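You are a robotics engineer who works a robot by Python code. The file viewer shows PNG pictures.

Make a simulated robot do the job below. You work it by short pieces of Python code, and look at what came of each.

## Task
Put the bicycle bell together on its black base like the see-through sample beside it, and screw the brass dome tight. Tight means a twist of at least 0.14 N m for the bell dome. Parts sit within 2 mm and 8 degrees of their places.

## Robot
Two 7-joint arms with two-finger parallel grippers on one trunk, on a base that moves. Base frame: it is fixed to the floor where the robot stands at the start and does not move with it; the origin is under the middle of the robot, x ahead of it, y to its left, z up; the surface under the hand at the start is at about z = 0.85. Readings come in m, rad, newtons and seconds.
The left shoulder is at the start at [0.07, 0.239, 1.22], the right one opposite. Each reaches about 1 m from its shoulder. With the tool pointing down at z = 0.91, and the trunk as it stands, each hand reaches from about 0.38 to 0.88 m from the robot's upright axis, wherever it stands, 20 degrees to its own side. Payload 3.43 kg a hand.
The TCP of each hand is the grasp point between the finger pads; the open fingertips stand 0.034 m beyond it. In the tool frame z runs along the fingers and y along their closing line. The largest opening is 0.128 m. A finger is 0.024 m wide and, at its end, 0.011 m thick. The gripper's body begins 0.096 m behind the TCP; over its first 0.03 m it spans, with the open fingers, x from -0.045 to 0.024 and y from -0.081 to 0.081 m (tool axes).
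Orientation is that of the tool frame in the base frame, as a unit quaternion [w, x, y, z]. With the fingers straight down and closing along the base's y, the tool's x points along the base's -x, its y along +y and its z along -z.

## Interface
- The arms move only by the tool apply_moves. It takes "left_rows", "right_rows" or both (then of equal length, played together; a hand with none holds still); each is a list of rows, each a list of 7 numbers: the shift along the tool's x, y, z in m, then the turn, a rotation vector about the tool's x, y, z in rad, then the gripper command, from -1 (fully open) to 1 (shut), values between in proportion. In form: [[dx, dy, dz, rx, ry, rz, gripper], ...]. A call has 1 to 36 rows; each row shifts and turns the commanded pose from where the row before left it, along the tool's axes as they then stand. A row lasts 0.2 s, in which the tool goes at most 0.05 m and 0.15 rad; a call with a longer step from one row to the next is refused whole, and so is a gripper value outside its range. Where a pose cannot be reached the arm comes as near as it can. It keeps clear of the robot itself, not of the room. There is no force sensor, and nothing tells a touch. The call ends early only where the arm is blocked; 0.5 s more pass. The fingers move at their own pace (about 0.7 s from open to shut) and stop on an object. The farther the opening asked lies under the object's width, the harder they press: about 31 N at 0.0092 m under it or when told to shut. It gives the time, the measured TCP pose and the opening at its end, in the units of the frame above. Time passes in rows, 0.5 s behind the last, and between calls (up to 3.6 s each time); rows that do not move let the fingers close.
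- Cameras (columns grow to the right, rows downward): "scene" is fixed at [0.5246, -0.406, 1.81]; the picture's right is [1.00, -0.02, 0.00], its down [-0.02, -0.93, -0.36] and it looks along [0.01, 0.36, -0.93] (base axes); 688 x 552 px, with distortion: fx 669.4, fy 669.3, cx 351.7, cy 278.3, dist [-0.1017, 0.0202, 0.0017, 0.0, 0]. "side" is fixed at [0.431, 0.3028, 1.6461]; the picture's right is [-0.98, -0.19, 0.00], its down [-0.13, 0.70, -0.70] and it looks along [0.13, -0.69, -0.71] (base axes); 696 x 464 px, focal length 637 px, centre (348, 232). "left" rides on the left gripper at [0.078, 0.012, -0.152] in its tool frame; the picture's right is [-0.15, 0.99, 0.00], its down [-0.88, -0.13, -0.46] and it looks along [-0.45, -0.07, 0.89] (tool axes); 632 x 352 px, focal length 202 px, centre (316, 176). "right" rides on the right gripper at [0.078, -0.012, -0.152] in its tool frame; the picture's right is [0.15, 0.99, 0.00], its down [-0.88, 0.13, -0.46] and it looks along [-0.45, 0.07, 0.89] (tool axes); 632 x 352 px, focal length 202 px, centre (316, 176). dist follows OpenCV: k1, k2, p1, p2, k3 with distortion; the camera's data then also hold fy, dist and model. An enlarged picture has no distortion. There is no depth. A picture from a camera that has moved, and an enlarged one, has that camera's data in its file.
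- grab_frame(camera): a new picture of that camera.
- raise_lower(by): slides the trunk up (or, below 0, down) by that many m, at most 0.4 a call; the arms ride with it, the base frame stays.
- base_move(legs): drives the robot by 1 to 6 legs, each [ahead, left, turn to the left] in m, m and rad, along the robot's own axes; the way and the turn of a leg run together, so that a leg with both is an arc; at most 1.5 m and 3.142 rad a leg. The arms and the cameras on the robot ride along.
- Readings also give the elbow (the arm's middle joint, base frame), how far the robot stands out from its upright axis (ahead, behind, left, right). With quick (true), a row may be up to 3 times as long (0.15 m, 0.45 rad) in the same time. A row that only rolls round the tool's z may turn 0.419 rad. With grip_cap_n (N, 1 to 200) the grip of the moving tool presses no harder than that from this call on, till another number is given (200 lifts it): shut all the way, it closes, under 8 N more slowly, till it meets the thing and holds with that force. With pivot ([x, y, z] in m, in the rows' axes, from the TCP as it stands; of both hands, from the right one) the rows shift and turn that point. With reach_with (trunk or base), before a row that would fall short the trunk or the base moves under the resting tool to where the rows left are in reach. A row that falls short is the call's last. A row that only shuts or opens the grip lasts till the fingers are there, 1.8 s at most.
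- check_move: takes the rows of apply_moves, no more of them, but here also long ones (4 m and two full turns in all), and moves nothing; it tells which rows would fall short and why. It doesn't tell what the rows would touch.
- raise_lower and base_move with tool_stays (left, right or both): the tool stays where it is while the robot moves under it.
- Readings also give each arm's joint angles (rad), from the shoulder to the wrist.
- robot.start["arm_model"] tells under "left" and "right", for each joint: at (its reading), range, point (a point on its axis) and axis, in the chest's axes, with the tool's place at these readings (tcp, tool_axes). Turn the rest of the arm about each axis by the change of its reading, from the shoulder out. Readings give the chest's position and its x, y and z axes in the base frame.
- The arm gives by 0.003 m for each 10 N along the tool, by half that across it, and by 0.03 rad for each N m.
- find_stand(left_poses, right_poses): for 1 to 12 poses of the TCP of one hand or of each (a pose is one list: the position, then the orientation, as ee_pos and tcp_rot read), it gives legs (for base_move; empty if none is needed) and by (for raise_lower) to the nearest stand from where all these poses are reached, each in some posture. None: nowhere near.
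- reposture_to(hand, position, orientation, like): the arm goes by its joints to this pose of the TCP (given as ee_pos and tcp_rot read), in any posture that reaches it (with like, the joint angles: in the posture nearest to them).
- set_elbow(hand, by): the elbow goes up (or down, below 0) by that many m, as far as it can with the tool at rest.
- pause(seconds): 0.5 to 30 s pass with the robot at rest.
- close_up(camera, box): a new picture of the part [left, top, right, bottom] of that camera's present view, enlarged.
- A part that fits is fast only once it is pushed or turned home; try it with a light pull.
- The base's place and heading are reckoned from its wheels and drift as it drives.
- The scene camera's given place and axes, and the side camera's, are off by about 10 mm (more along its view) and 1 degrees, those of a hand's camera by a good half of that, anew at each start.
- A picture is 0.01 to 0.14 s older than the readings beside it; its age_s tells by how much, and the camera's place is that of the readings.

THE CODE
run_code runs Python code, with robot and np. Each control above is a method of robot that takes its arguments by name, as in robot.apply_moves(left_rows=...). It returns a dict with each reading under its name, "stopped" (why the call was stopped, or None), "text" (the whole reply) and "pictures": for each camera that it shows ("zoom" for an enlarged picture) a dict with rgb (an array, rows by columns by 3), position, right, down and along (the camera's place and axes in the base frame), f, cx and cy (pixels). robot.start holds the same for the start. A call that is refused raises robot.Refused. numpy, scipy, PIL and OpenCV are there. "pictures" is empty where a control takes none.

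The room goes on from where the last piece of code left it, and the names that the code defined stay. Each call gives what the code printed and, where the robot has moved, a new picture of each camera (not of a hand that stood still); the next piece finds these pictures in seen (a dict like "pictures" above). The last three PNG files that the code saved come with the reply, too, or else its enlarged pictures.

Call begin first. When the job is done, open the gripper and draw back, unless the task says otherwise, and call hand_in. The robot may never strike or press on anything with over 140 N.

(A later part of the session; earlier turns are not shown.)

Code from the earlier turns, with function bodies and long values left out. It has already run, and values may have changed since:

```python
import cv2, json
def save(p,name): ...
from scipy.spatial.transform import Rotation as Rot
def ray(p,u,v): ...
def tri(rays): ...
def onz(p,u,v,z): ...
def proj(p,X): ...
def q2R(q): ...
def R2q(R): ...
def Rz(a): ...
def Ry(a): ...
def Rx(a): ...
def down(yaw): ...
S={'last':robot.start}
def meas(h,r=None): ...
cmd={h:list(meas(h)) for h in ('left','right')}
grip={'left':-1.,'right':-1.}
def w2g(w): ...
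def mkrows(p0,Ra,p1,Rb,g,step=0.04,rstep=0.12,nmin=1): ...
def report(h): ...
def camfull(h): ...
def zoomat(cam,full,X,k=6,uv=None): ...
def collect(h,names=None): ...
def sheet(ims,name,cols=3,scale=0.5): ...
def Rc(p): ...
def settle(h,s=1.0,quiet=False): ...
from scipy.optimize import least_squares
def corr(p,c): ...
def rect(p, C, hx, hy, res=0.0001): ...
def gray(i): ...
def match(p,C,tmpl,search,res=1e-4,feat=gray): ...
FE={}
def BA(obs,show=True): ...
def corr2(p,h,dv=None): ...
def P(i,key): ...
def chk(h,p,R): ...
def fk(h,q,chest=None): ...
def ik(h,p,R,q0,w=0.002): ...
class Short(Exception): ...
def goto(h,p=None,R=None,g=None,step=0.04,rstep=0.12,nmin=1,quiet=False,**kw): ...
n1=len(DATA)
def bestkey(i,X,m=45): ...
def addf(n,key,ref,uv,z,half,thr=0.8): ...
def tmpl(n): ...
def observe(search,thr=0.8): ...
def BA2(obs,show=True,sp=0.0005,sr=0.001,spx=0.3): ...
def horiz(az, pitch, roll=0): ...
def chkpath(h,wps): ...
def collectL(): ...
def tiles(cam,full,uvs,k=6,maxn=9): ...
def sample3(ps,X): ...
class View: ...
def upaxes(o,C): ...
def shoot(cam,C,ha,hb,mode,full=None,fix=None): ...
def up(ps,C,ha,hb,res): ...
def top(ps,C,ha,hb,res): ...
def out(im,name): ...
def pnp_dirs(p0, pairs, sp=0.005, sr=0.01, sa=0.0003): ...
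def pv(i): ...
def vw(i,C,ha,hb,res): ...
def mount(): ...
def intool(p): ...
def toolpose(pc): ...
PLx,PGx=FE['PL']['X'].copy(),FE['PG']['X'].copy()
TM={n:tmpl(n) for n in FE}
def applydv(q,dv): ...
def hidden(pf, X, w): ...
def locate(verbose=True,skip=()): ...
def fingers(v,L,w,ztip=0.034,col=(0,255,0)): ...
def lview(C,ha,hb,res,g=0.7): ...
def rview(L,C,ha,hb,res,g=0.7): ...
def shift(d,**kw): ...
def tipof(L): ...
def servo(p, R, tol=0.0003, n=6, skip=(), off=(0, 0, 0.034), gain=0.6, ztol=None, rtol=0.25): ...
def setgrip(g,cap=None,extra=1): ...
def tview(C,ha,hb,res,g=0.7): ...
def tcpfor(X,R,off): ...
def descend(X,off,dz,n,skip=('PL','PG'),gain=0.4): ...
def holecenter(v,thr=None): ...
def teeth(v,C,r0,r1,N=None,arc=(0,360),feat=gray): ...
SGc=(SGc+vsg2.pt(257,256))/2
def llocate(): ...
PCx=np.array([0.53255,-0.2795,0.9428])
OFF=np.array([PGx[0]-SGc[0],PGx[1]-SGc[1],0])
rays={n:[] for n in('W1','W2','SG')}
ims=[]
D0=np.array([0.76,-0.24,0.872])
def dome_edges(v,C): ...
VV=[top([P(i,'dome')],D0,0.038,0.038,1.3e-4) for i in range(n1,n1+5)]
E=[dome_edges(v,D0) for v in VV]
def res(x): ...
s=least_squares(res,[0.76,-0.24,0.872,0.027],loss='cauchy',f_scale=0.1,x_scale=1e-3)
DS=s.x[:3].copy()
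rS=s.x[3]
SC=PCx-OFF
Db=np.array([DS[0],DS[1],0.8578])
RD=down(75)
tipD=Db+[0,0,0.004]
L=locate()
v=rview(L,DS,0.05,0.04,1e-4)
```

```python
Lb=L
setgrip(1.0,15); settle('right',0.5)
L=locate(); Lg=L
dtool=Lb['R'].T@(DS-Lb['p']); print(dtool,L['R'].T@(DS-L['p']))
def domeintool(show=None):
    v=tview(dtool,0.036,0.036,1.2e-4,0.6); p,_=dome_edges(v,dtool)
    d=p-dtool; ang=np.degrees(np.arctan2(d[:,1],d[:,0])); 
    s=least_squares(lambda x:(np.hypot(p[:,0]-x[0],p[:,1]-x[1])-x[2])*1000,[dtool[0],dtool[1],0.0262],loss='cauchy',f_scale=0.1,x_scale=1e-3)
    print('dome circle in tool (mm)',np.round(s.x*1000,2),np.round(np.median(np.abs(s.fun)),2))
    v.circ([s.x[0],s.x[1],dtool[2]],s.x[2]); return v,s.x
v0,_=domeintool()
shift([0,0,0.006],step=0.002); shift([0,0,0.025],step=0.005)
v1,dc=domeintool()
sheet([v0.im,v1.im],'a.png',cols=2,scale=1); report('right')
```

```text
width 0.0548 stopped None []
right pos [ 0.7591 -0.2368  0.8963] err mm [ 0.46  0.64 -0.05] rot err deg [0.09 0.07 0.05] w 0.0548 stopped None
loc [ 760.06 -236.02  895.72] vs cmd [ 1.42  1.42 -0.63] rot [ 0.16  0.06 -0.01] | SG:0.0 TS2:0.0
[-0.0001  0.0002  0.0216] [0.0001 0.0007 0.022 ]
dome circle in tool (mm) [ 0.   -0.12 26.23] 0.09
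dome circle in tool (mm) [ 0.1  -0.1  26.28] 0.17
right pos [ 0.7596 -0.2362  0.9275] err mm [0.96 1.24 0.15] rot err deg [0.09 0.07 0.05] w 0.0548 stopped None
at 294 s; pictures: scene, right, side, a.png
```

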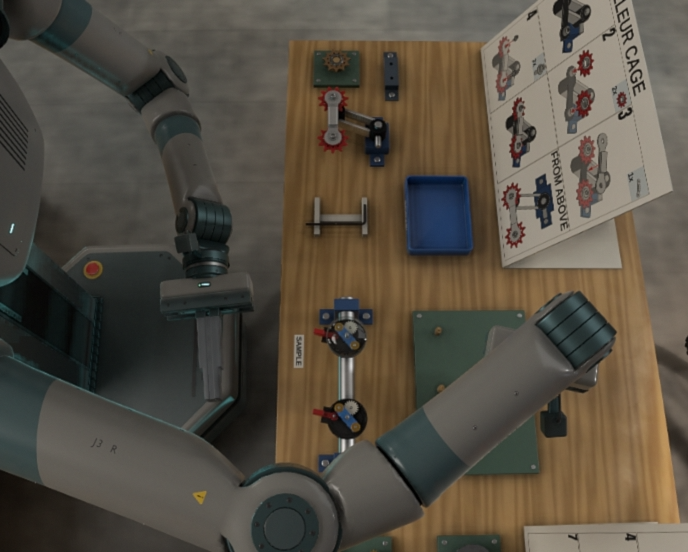

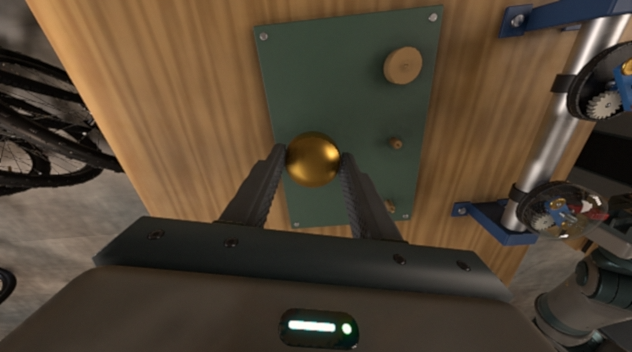

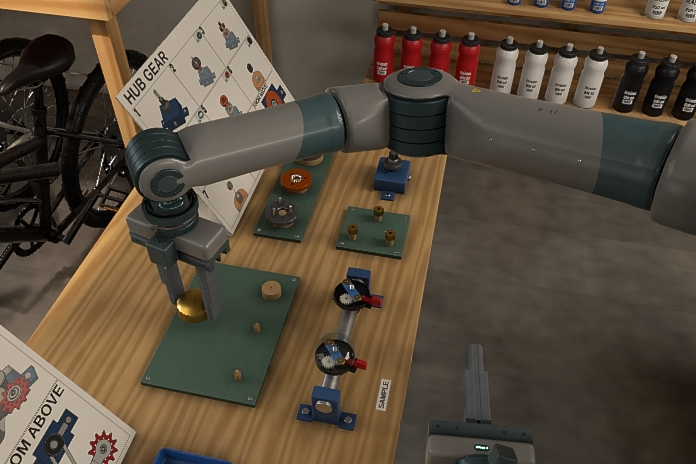

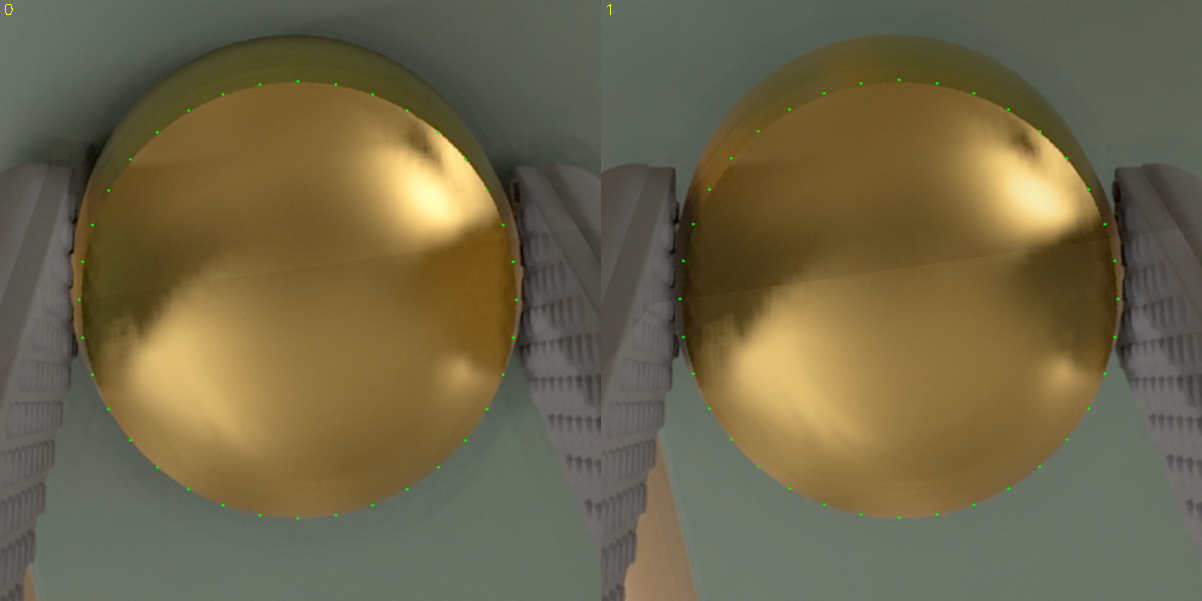

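```python
dbot=np.array([0.00005,-0.0001,0.0218+0.0159])
shift([0,0,0.10],step=0.025)
R1=down(43)
goto('right',tcpfor([PCx[0],PCx[1],0.985],R1,dbot),R1,step=0.025,quiet=True)
shift([0,0,-0.025],step=0.008)
L=servo([PCx[0],PCx[1],0.953],R1,off=dbot,tol=0.0006,ztol=0.001,gain=0.5)
def domeview(L,zc=0.95,hb=0.03):
    llocate(); H=L['p']+L['R']@dbot
    v=lview([PCx[0],PCx[1],zc],0.04,hb,7e-5); v.mark([PLx,PCx]).circ(H,0.028).circ(H+[0,0,0.0159],0.0263); return v
out(domeview(L),'a.png')
chk('right',tcpfor([PCx[0],PCx[1],0.953],down(223),dbot),down(200))
goto('right',None,down(133),rstep=0.15,quiet=True); goto('right',None,down(223),rstep=0.15); print(S['last']['right_joint angles'])
L=locate(); out(domeview(L),'b.png')
```

```text
servo err mm [ 0.6  -2.12 -5.87] deg [-0.05 -0.13 -0.13]
 servo err mm [-0.61  1.31 -1.34] deg [-0.08 -0.14 -0.09]
 servo err mm [-0.86  0.56  0.18] deg [-0.12 -0.15 -0.13]
 servo err mm [-0.78  0.3   0.15] deg [-0.12 -0.12 -0.13]
 servo err mm [-0.77  0.31 -0.23] deg [-0.12 -0.14 -0.13]
 servo err mm [-0.98 -0.69 -0.3 ] deg [-0.1  -0.13 -0.13]
 servo err mm [-0.21 -0.05  0.33] deg [-0.1  -0.16 -0.12]
left shift mm [ 0.13  0.12 -0.14] 0.84
[ 0.5326 -0.2796  0.9907] every row is in reach
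right pos [ 0.5312 -0.2813  0.9903] err mm [ 0.08 -0.68 -0.76] rot err deg [ 0.11  0.04 -0.08] w 0.0548 stopped None
[1.457, 0.934, -1.384, 2.051, 1.553, -1.688, -2.78]
loc [ 531.52 -281.18  990.34] vs cmd [ 0.4  -0.56 -0.72] rot [-0.01  0.15 -0.12] | BS1:0.1 BS4:0.5 L1:0.2 L2:0.1 SG:0.2 TS1:0.0 TS2:0.1
left shift mm [ 0.17  0.16 -0.08] 0.84
at 308 s; pictures: scene, right, side, a.png, b.png
```

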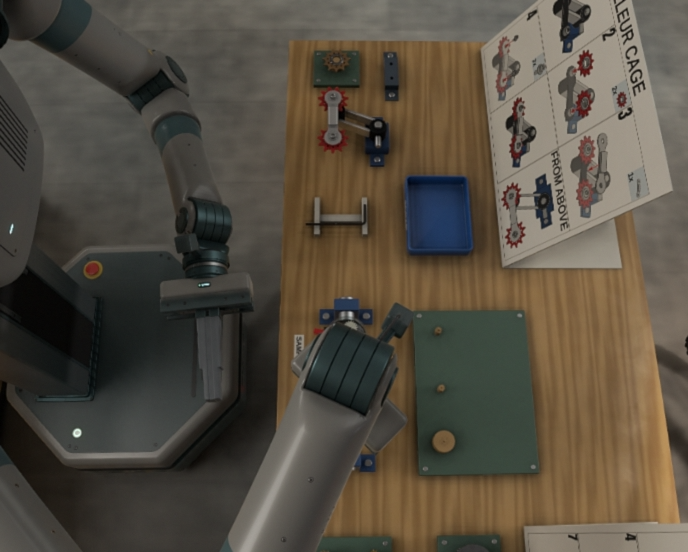

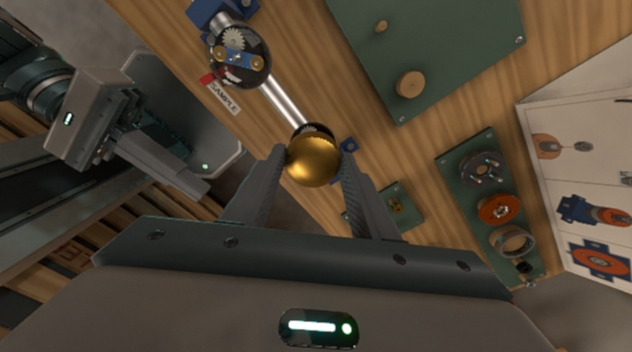

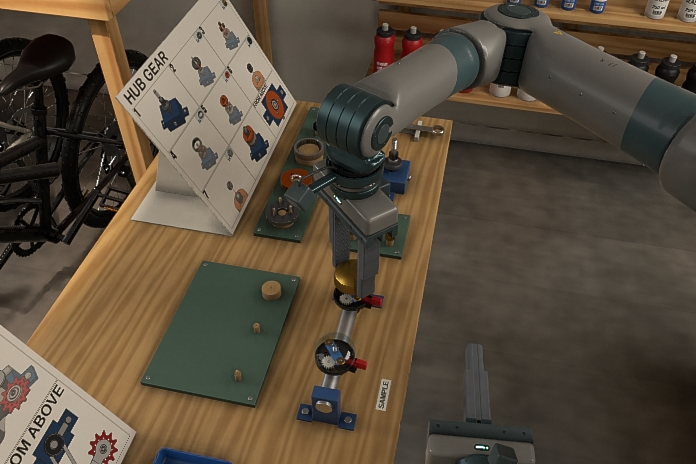

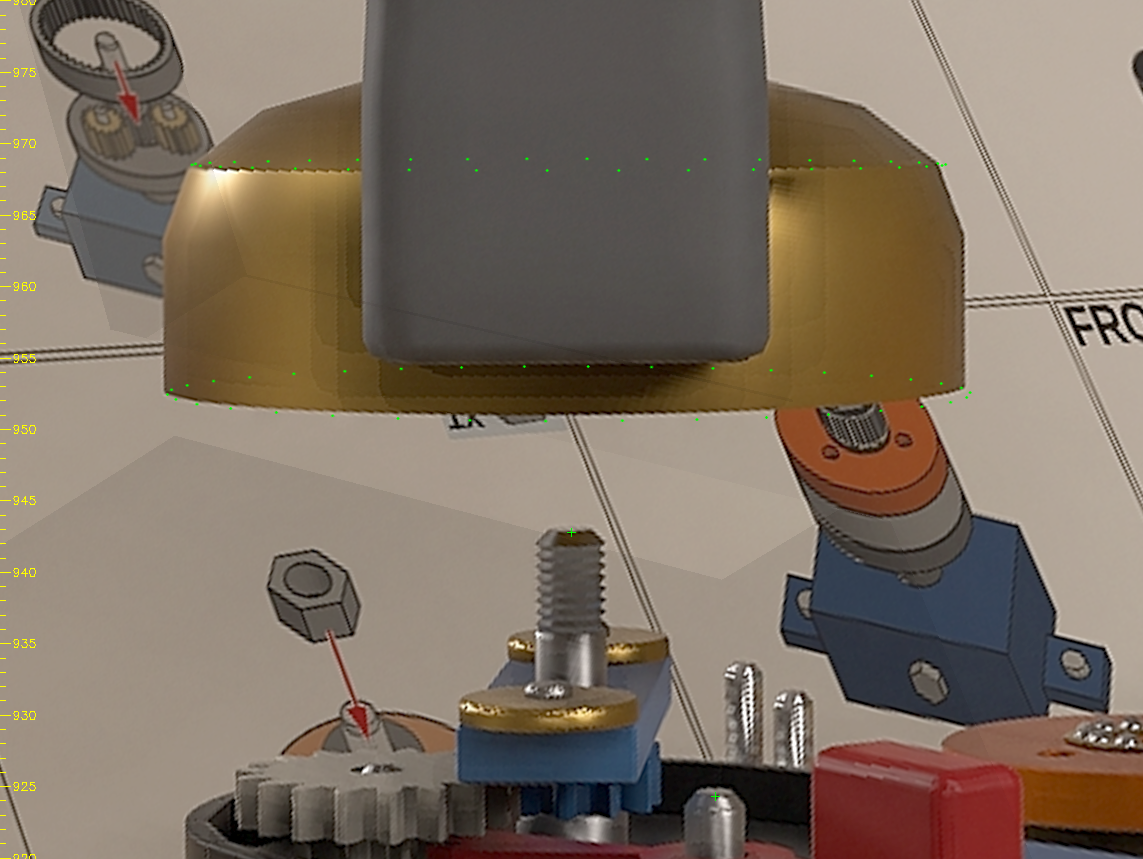

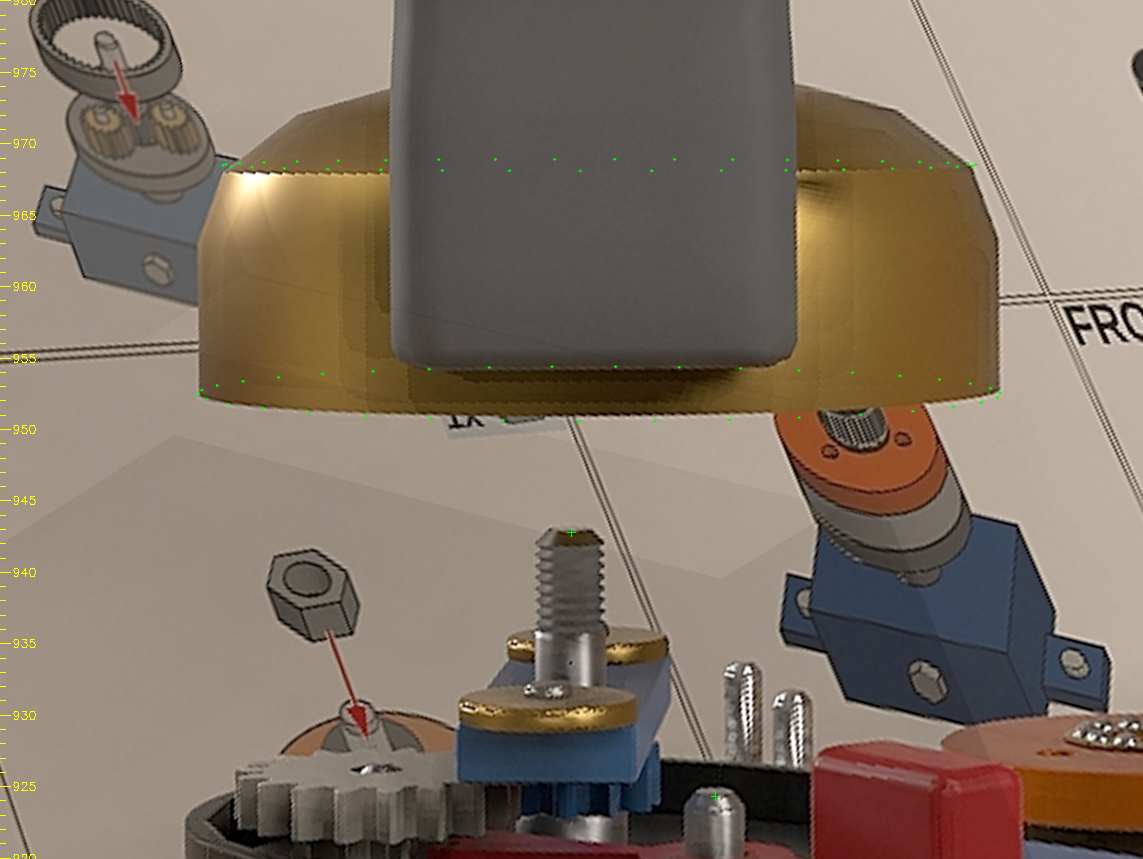

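```python
def yawerr(L): return np.degrees(Rot.from_matrix(L['R']@cmd['right'][1].T).as_rotvec())
goto('right',None,down(210),quiet=True)
MAP=[]
for y in range(180,-91,-30):
    goto('right',None,down(y),rstep=0.14,quiet=True); L=locate(False); H=L['p']+L['R']@dbot
    d=H-(cmd['right'][0]+cmd['right'][1]@dbot); MAP.append((y,*d,yawerr(L)[2]))
    print(y,np.round(d*1000,2),np.round(yawerr(L),2),np.round((meas('right')[0]-cmd['right'][0])*1000,1),S['last']['right_joint angles'])
```

```text
180 [ 0.77  1.74 -0.3 ] [-0.11  0.08  0.12] [-0.7  1.2 -0.1] [1.449, 0.929, -1.381, 2.053, 1.546, -1.689, -2.028]
150 [ 0.77  0.65 -0.52] [ 0.14 -0.2   0.25] [-0.5  0.1  0.9] [1.435, 0.932, -1.361, 2.054, 1.541, -1.693, -1.51]
120 [ 1.32  0.49 -1.24] [0.2  0.05 0.18] [ 0.3 -0.5 -1.2] [1.435, 0.93, -1.365, 2.049, 1.541, -1.691, -0.988]
90 [ 0.59  0.79 -0.87] [ 0.36  0.08 -0.  ] [-1.   0.1 -0.4] [1.421, 0.932, -1.347, 2.051, 1.541, -1.7, -0.463]
60 [ 0.89  0.28 -1.28] [0.27 0.17 0.1 ] [-0.7 -0.4 -0.8] [1.421, 0.932, -1.344, 2.049, 1.541, -1.702, 0.058]
30 [ 1.14  1.42 -1.73] [0.25 0.24 0.07] [-0.6  1.6 -1.5] [1.44, 0.929, -1.363, 2.047, 1.55, -1.696, 0.586]
0 [ 2.45  0.36 -0.84] [0.31 0.   0.21] [0.3 0.2 0.5] [1.428, 0.93, -1.346, 2.047, 1.545, -1.703, 1.103]
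-30 [ 2.01  0.22 -0.65] [0.17 0.1  0.28] [-0.   0.2  0.6] [1.421, 0.929, -1.342, 2.047, 1.539, -1.705, 1.625]
-60 [-0.3   0.49 -0.84] [-0.06  0.2   0.11] [-2.1  0.8  0.3] [1.407, 0.927, -1.326, 2.054, 1.536, -1.719, 2.159]
-90 [ 0.59  0.6  -0.69] [ 0.11 -0.05  0.29] [0.4 0.7 0.2] [1.403, 0.929, -1.323, 2.054, 1.531, -1.716, 2.677]
at 322 s; pictures: scene, right, left, side, 2194_zoom.png, 2195_zoom.png, 2196_zoom.png
```

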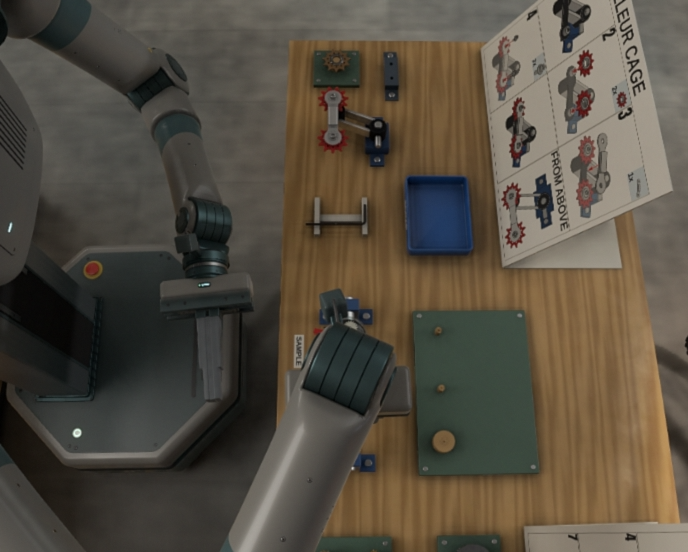

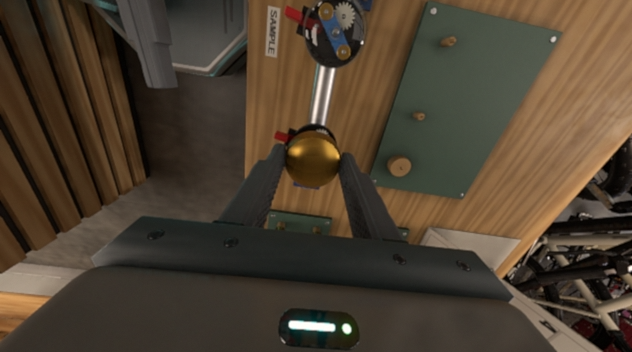

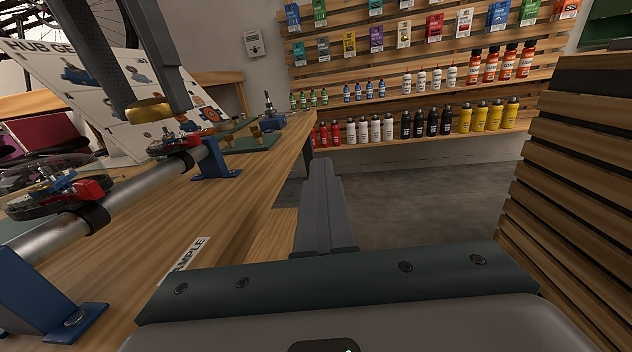

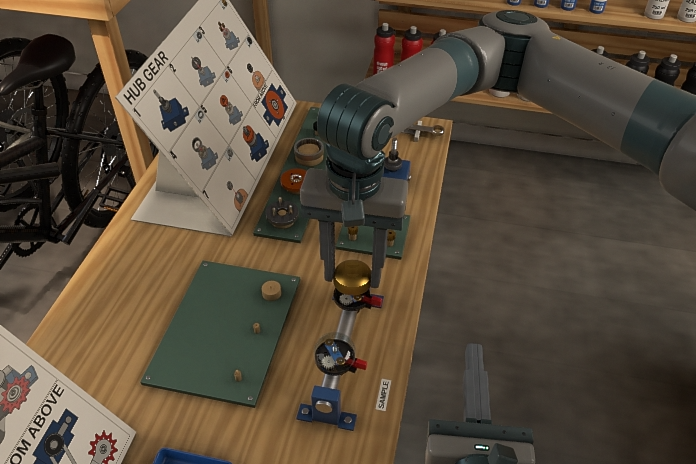

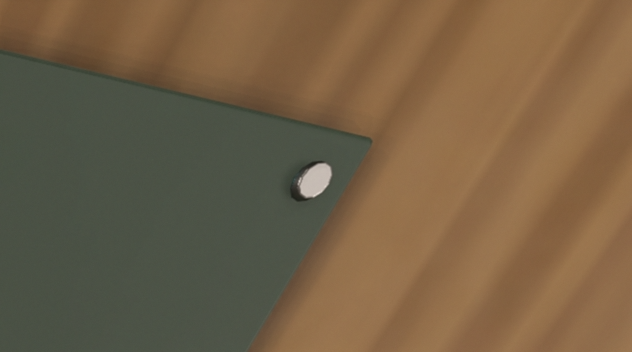

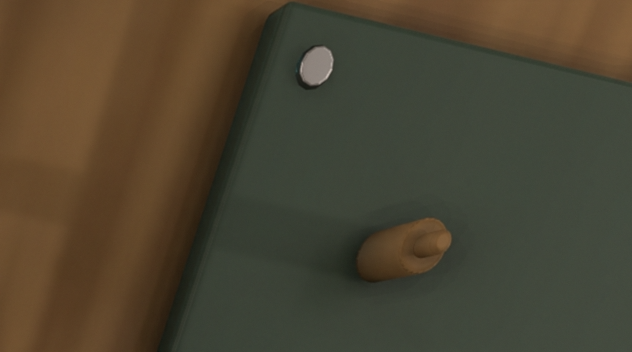

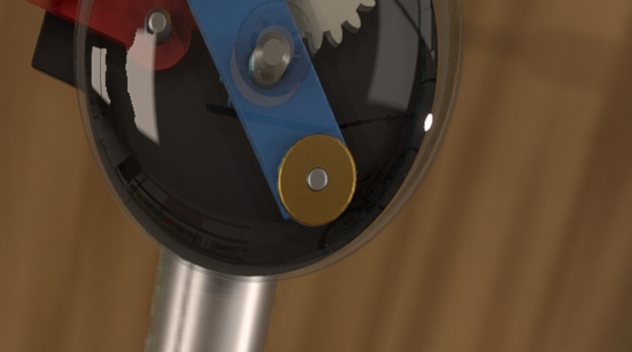

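```python
for y in (0,100,205): goto('right',None,down(y),rstep=0.3,quiet=True)
R1=down(205); OFFC=np.array([0.001,0.0007,-0.0009])
goto('right',tcpfor([PCx[0],PCx[1],0.937],R1,dbot)-OFFC,R1,step=0.003,quiet=True)
L=servo([PCx[0],PCx[1],0.9345],R1,off=dbot,tol=0.0003,ztol=0.0008,gain=0.5,n=8)
L=descend(PCx,dbot,0.0008,5,skip=())
out(domeview(L,0.938,0.024),'a.png')
```

```text
servo err mm [-0.63  0.97 -0.82] deg [-0.35 -0.18 -0.2 ]
 servo err mm [ 0.18 -0.19 -0.35] deg [ 0.15 -0.24 -0.21]
 at [ 532.96 -278.81  936.11] xy err [0.41 0.69] true-cmd [ 1.8   0.96 -0.58] rot [0.04 0.23 0.2 ] w 0.0548
 at [ 532.1  -278.49  936.18] xy err [-0.45  1.01] true-cmd [1.11 1.55 0.29] rot [0.05 0.23 0.22] w 0.0548
 at [ 533.05 -279.13  934.43] xy err [0.5  0.37] true-cmd [ 1.88  1.31 -0.65] rot [0.06 0.24 0.18] w 0.0548
 at [ 532.28 -279.6   933.79] xy err [-0.27 -0.1 ] true-cmd [ 1.31  1.   -0.5 ] rot [0.04 0.23 0.2 ] w 0.0548
 at [ 532.45 -279.21  933.52] xy err [-0.1   0.29] true-cmd [1.36 1.33 0.03] rot [0.07 0.22 0.2 ] w 0.0548
left shift mm [ 0.13  0.12 -0.2 ] 0.84
at 335 s; pictures: scene, right, side, a.png
```

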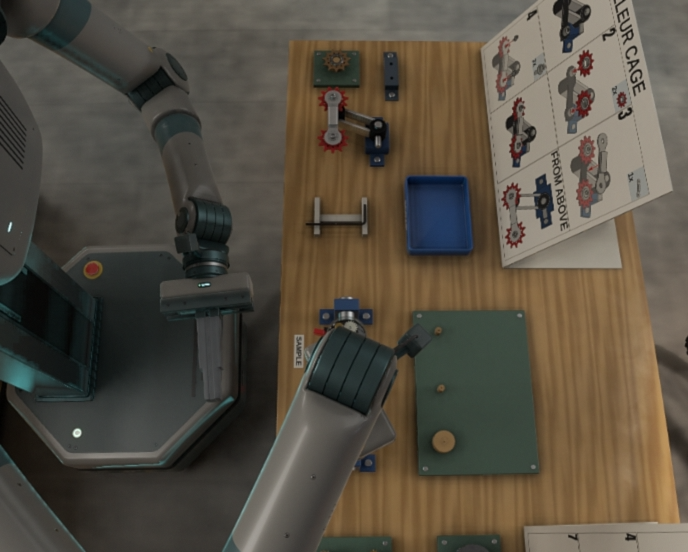

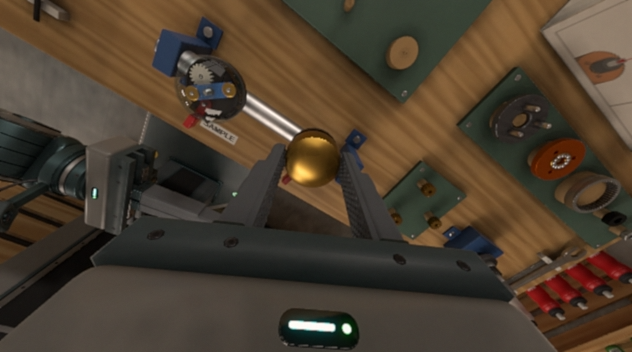

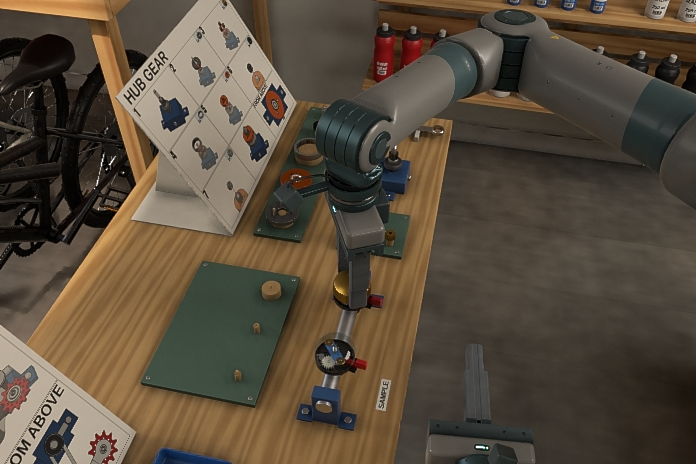

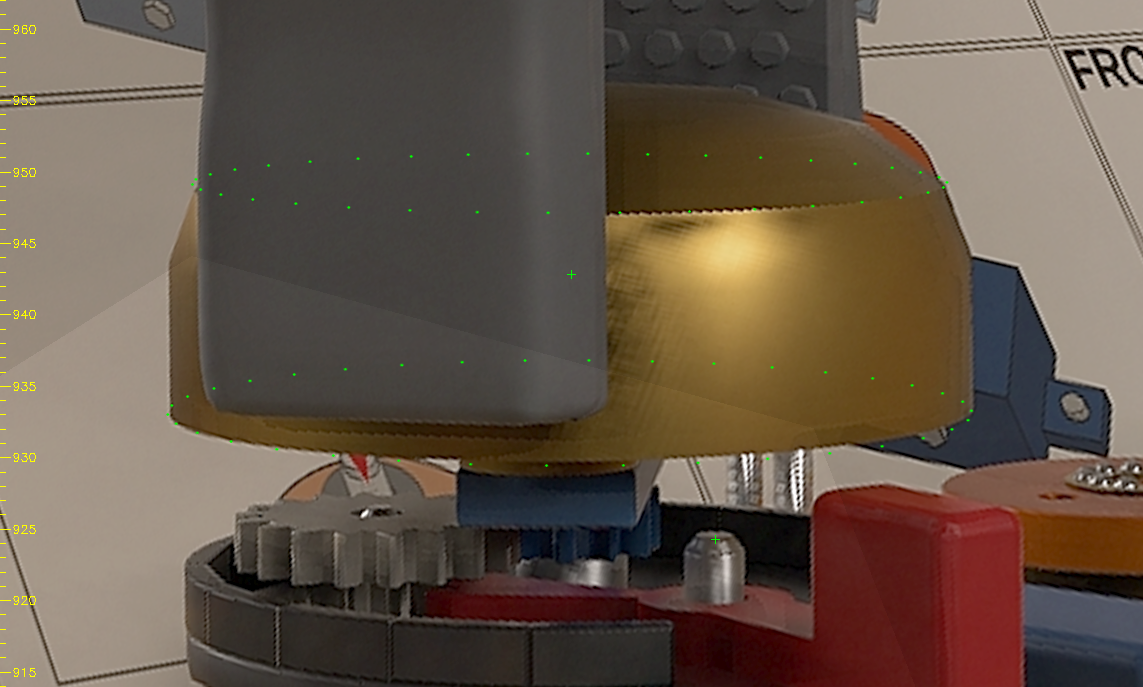

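```python
L=descend(PCx,dbot,0.0008,5,skip=())
out(domeview(L,0.938,0.024),'a.png')
```

```text
at [ 532.5  -278.89  933.16] xy err [-0.05  0.61] true-cmd [1.38 1.77 0.47] rot [0.07 0.22 0.2 ] w 0.0548
 at [ 532.64 -279.78  931.63] xy err [ 0.09 -0.28] true-cmd [ 1.51  1.13 -0.26] rot [0.06 0.24 0.2 ] w 0.0548
 at [ 532.68 -279.76  930.23] xy err [ 0.13 -0.26] true-cmd [ 1.59  1.04 -0.86] rot [0.07 0.25 0.19] w 0.0548
 at [ 532.7  -279.74  930.17] xy err [ 0.15 -0.24] true-cmd [ 1.66  0.95 -0.12] rot [0.07 0.25 0.2 ] w 0.0548
 at [ 532.59 -279.39  928.96] xy err [0.04 0.11] true-cmd [ 1.58  1.19 -0.53] rot [0.09 0.21 0.22] w 0.0545
left shift mm [ 0.09  0.08 -0.08] 0.84
at 338 s; pictures: scene, right, left, side, a.png
```

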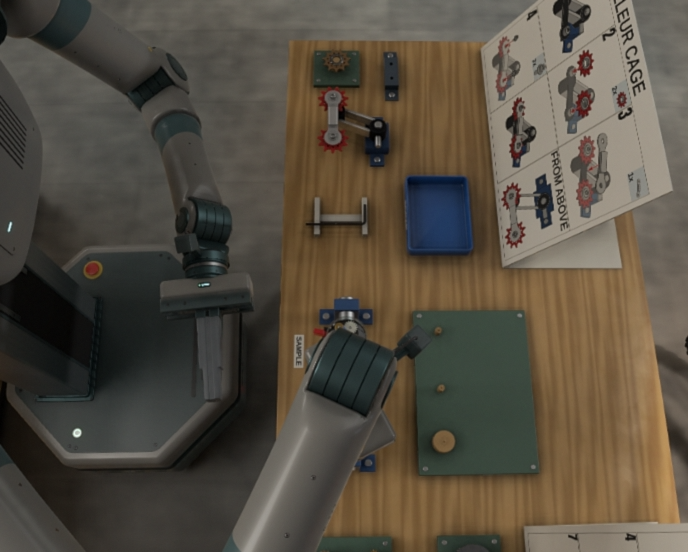

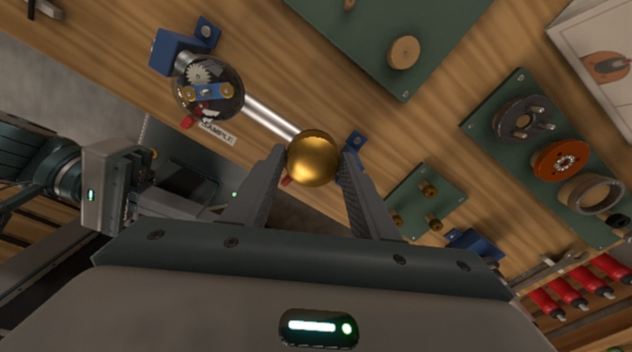

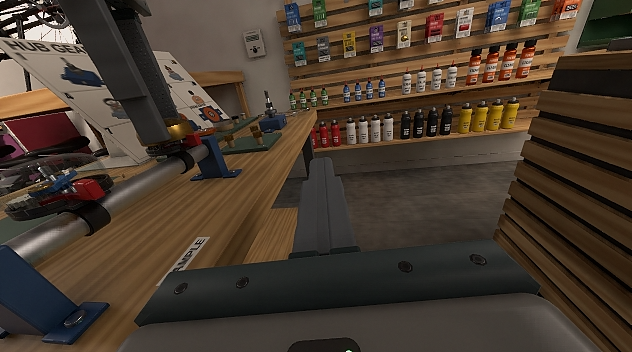

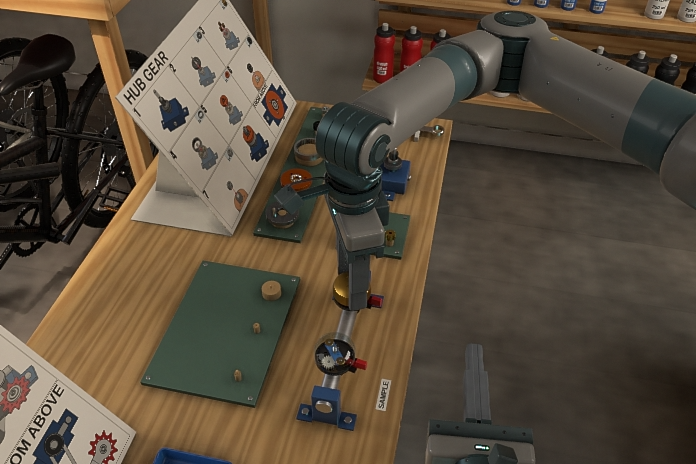

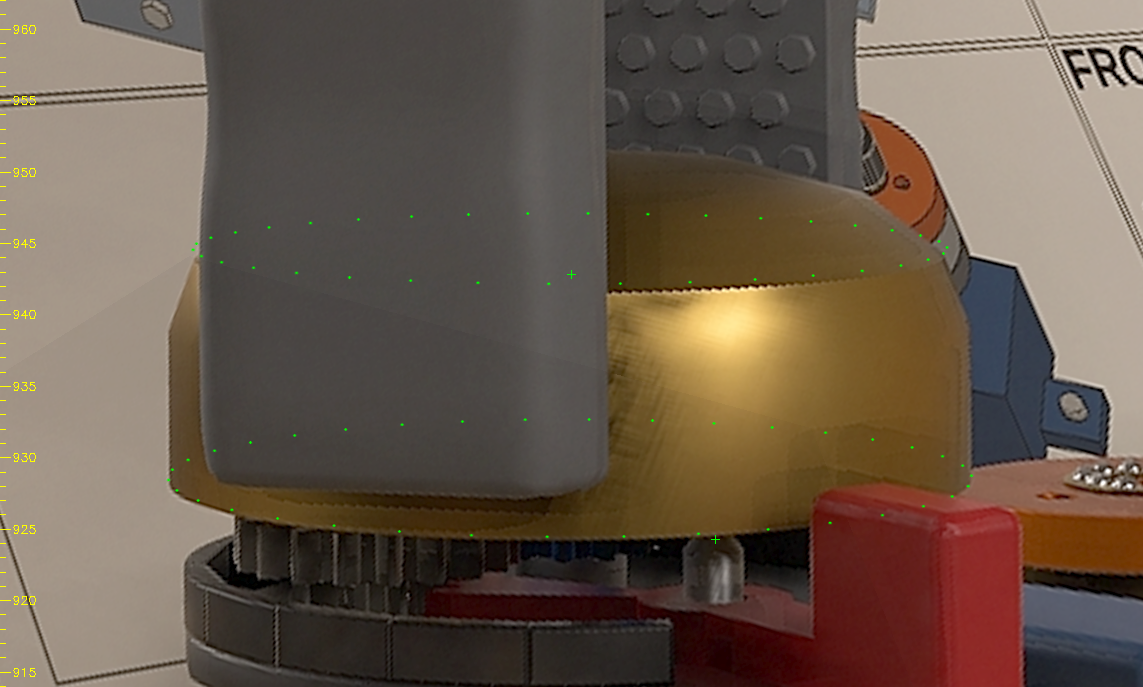

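```python
L=descend(PCx,dbot,0.0007,3,skip=())
out(domeview(L,0.938,0.024),'a.png')
```

```text
at [ 532.6  -279.39  928.96] xy err [0.05 0.11] true-cmd [1.57 1.21 0.17] rot [0.12 0.15 0.21] w 0.0545
 at [ 532.61 -279.4   928.98] xy err [0.06 0.1 ] true-cmd [1.6  1.29 0.89] rot [0.06 0.14 0.22] w 0.0545
 at [ 532.62 -279.39  928.98] xy err [0.07 0.11] true-cmd [1.63 1.32 1.59] rot [0.09 0.14 0.2 ] w 0.0545
left shift mm [ 0.13  0.12 -0.14] 0.84
at 340 s; pictures: scene, left, side, a.png
```

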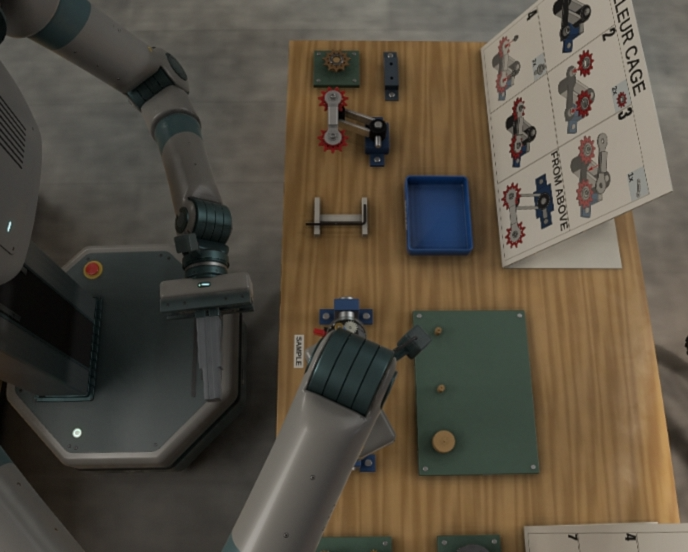

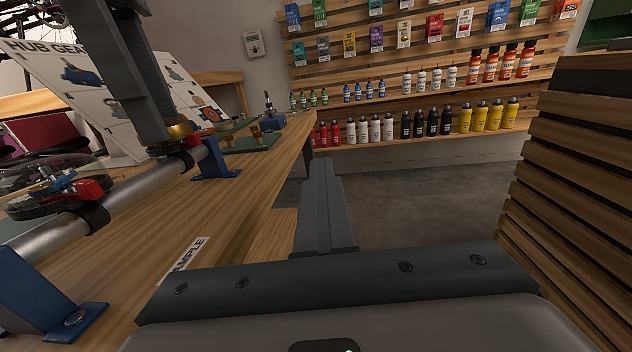

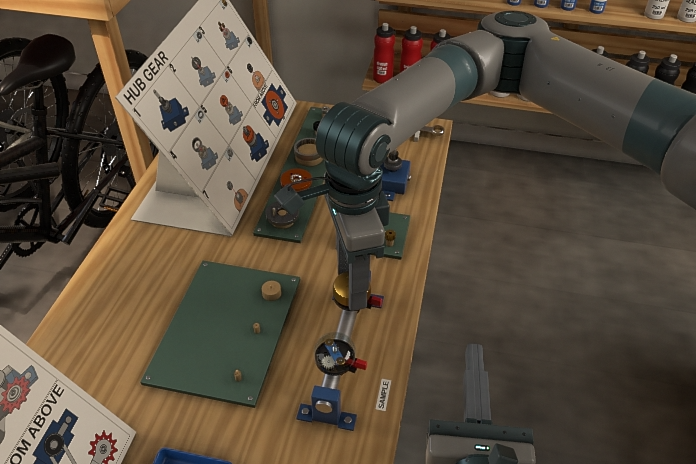

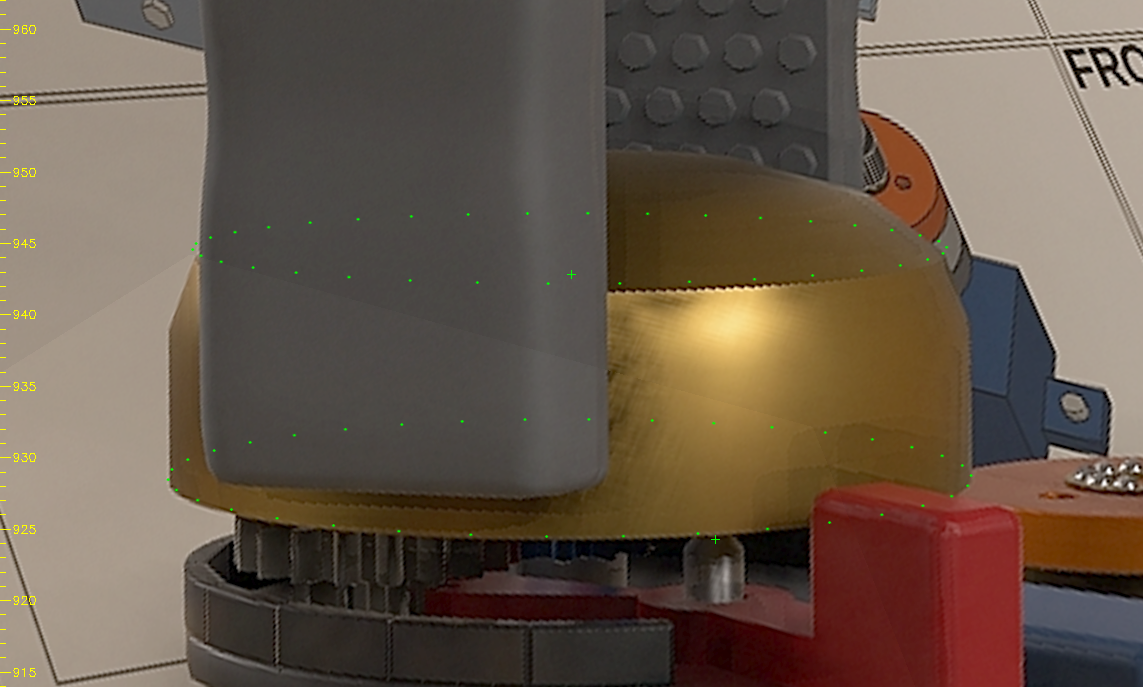

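```python
import io,contextlib
def domez(save_as=None):
    with contextlib.redirect_stdout(io.StringIO()): llocate()
    v=lview([PCx[0],PCx[1],0.93],0.034,0.018,5e-5,1.0)
    im=cv2.GaussianBlur(v.raw.astype(np.float32),(0,0),1.0); zs=[];us=[]
    ch=im[...,0]+im[...,1]-2*im[...,2]; br=(ch>35)&(im[...,1]>0.55*im[...,0])&(im[...,1]>1.35*im[...,2])
    for u in range(v.na-480,v.na+480,8):
        col=br[:,u]; idx=np.nonzero(col)[0]; idx=idx[(idx>200)&(idx<680)]
        if len(idx)<20: continue
        k=idx.max()
        if not col[k-15:k].all(): continue
        s=ch[k-8:k+9,u]; half=(s[:3].mean()+s[-3:].mean())/2; j=np.nonzero(s<half)[0]
        if len(j)==0 or j[0]==0: continue
        j=j[0]; vv=k-8+j-1+(s[j-1]-half)/(s[j-1]-s[j])
        o,d=v.ray(u,vv); oo=o[:2]-PCx[:2]; a=d[:2]@d[:2]; b=oo@d[:2]; disc=b*b-a*(oo@oo-0.028**2)
        if disc<=0: continue
        zs.append(o[2]+d[2]*(-b-np.sqrt(disc))/a); us.append((u-v.na)*v.res)
    zs=np.array(zs);us=np.array(us); m=np.median(zs); ok=np.abs(zs-m)<0.0006; sl=np.polyfit(us[ok],zs[ok],1)
    if save_as: out(v.gam(0.7).ticks().circ([PCx[0],PCx[1],m],0.028),save_as)
    return round(m*1000,2),round(np.degrees(sl[0]),2),int(ok.sum())
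print(domez())
yaw=205.
def turn(dy,feed=0.0008,rstep=0.12,xy=True,**kw):
    global yaw
    yaw+=dy; goto('right',cmd['right'][0]+[0,0,feed*dy/360],down(yaw),rstep=rstep,quiet=True,**kw)
    L=locate(False); H=L['p']+L['R']@dbot
    print(f'yaw {yaw:.0f} hand',np.round((H-[PCx[0],PCx[1],0])*1000,2),'true-cmd',np.round((L['p']-cmd['right'][0])*1000,2),'rot',np.round(yawerr(L),2),'w',S['last']['right_width'],'dome',domez())
    return L
shift([0.0004,0.0004,0.001])
for k in range(4): L=turn(-20)
domez('a.png')
```

```text
(np.float64(928.72), np.float64(0.34), 83)
yaw 185 hand [  0.12   0.13 928.88] true-cmd [1.09 0.97 0.53] rot [-0.13 -0.09  0.26] w 0.0545 dome (np.float64(928.69), np.float64(0.34), 94)
yaw 165 hand [  0.14   0.04 928.78] true-cmd [1.21 0.88 0.48] rot [-0.09  0.11  0.22] w 0.0545 dome (np.float64(928.67), np.float64(0.39), 96)
yaw 145 hand [  0.14   0.03 928.78] true-cmd [1.23 0.88 0.52] rot [-0.07  0.18  0.37] w 0.0545 dome (np.float64(928.58), np.float64(0.35), 95)
yaw 125 hand [  0.14  -0.14 928.62] true-cmd [1.19 0.65 0.41] rot [0.08 0.14 0.27] w 0.0545 dome (np.float64(928.52), np.float64(0.35), 92)
at 344 s; pictures: scene, right, left, side, a.png
```

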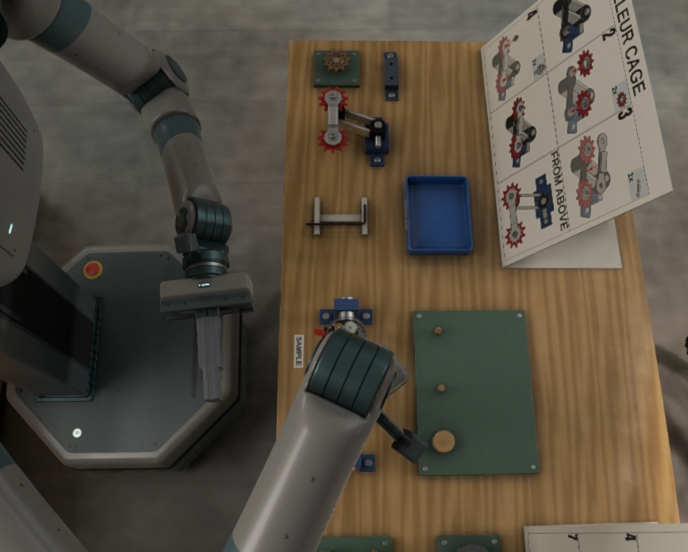

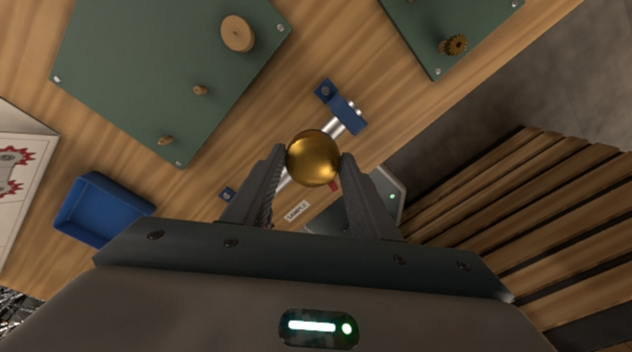

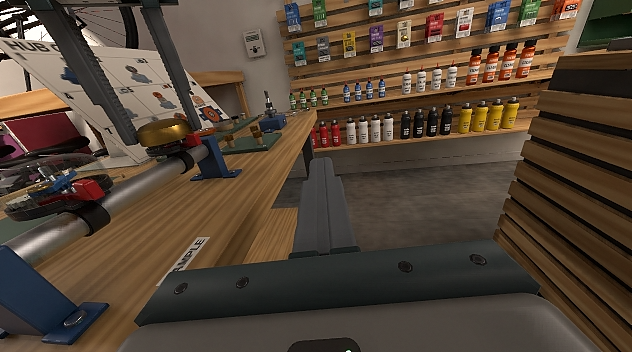

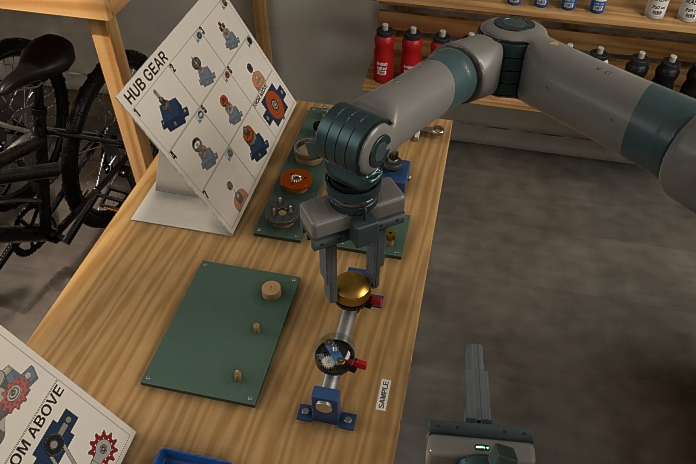

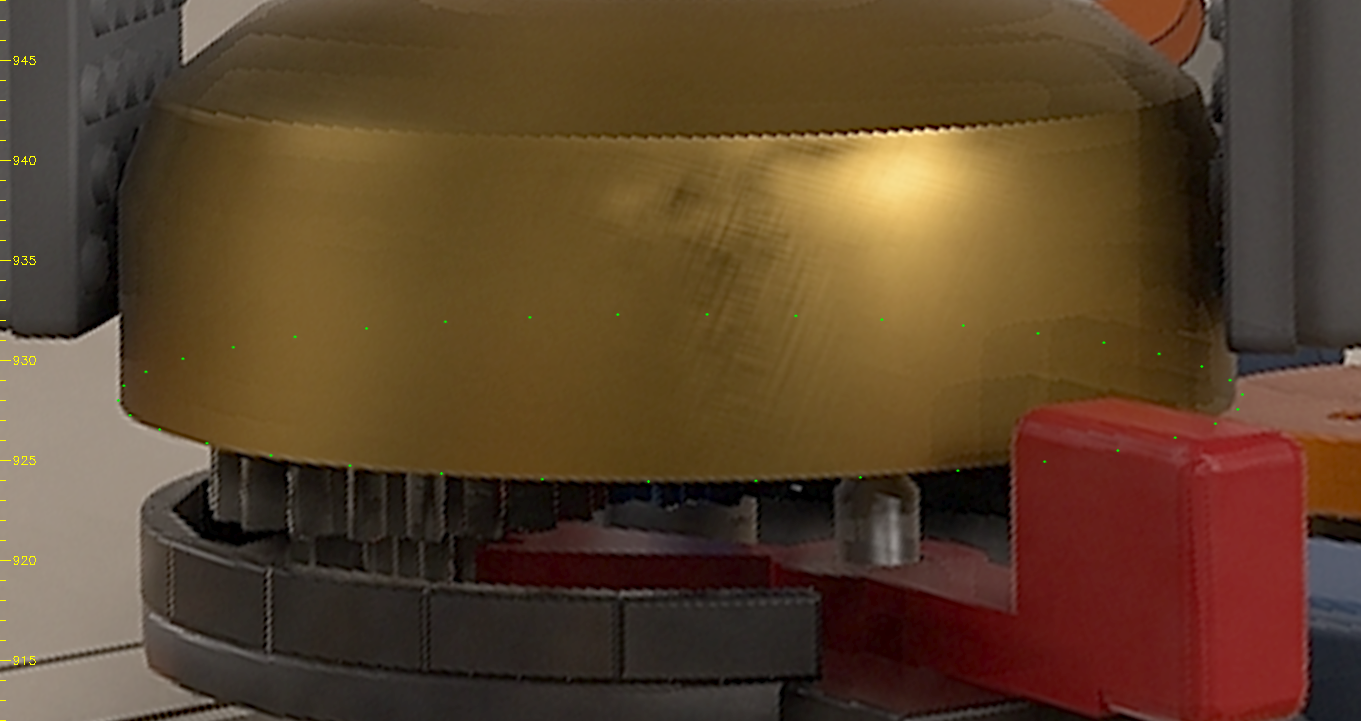

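```python
def g_only(g,cap=None):
    grip['right']=g; kw={} if cap is None else {'grip_cap_n':cap}
    r=robot.apply_moves(right_rows=[[0,0,0,0,0,0,g]],**kw); S['last']=r
    assert not r['stopped'],r['text']; return r['right_width']
zd=0.92852
def regrip(cap,y0=215.,push=0.0006):
    global yaw
    g_only(w2g(0.064),cap)
    yaw=y0; tip=np.array([PCx[0],PCx[1],zd+0.0035])
    goto('right',tip+[0,0,0.034]-OFFC,down(yaw),rstep=0.25,quiet=True)
    w=g_only(1.0,cap)
    if push: shift([0,0,-push])
    return w
OFFC=np.array([0.0011,0.0007,-0.0006])
def stroke(cap=5,push=0.0006):
    global zd
    w=regrip(cap,push=push); L=turn(-100,rstep=0.14); zd=domez()[0]/1000; return L
shift([0,0,0.0008])
for k in range(3): L=stroke()
domez('a.png')
```

```text
yaw 115 hand [  0.22  -0.48 927.2 ] true-cmd [ 1.36  0.33 -0.9 ] rot [-0.17  0.23  0.01] w 0.0547 dome (np.float64(928.33), np.float64(0.32), 97)
yaw 115 hand [  0.21  -0.37 927.19] true-cmd [ 1.28  0.42 -0.72] rot [-0.13  0.12 -0.07] w 0.0558 dome (np.float64(928.09), np.float64(0.34), 93)
yaw 115 hand [  0.2   -0.31 927.58] true-cmd [ 1.29  0.41 -0.09] rot [-0.03  0.17  0.02] w 0.055 dome (np.float64(927.86), np.float64(0.27), 94)
at 367 s; pictures: scene, right, side, a.png
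```

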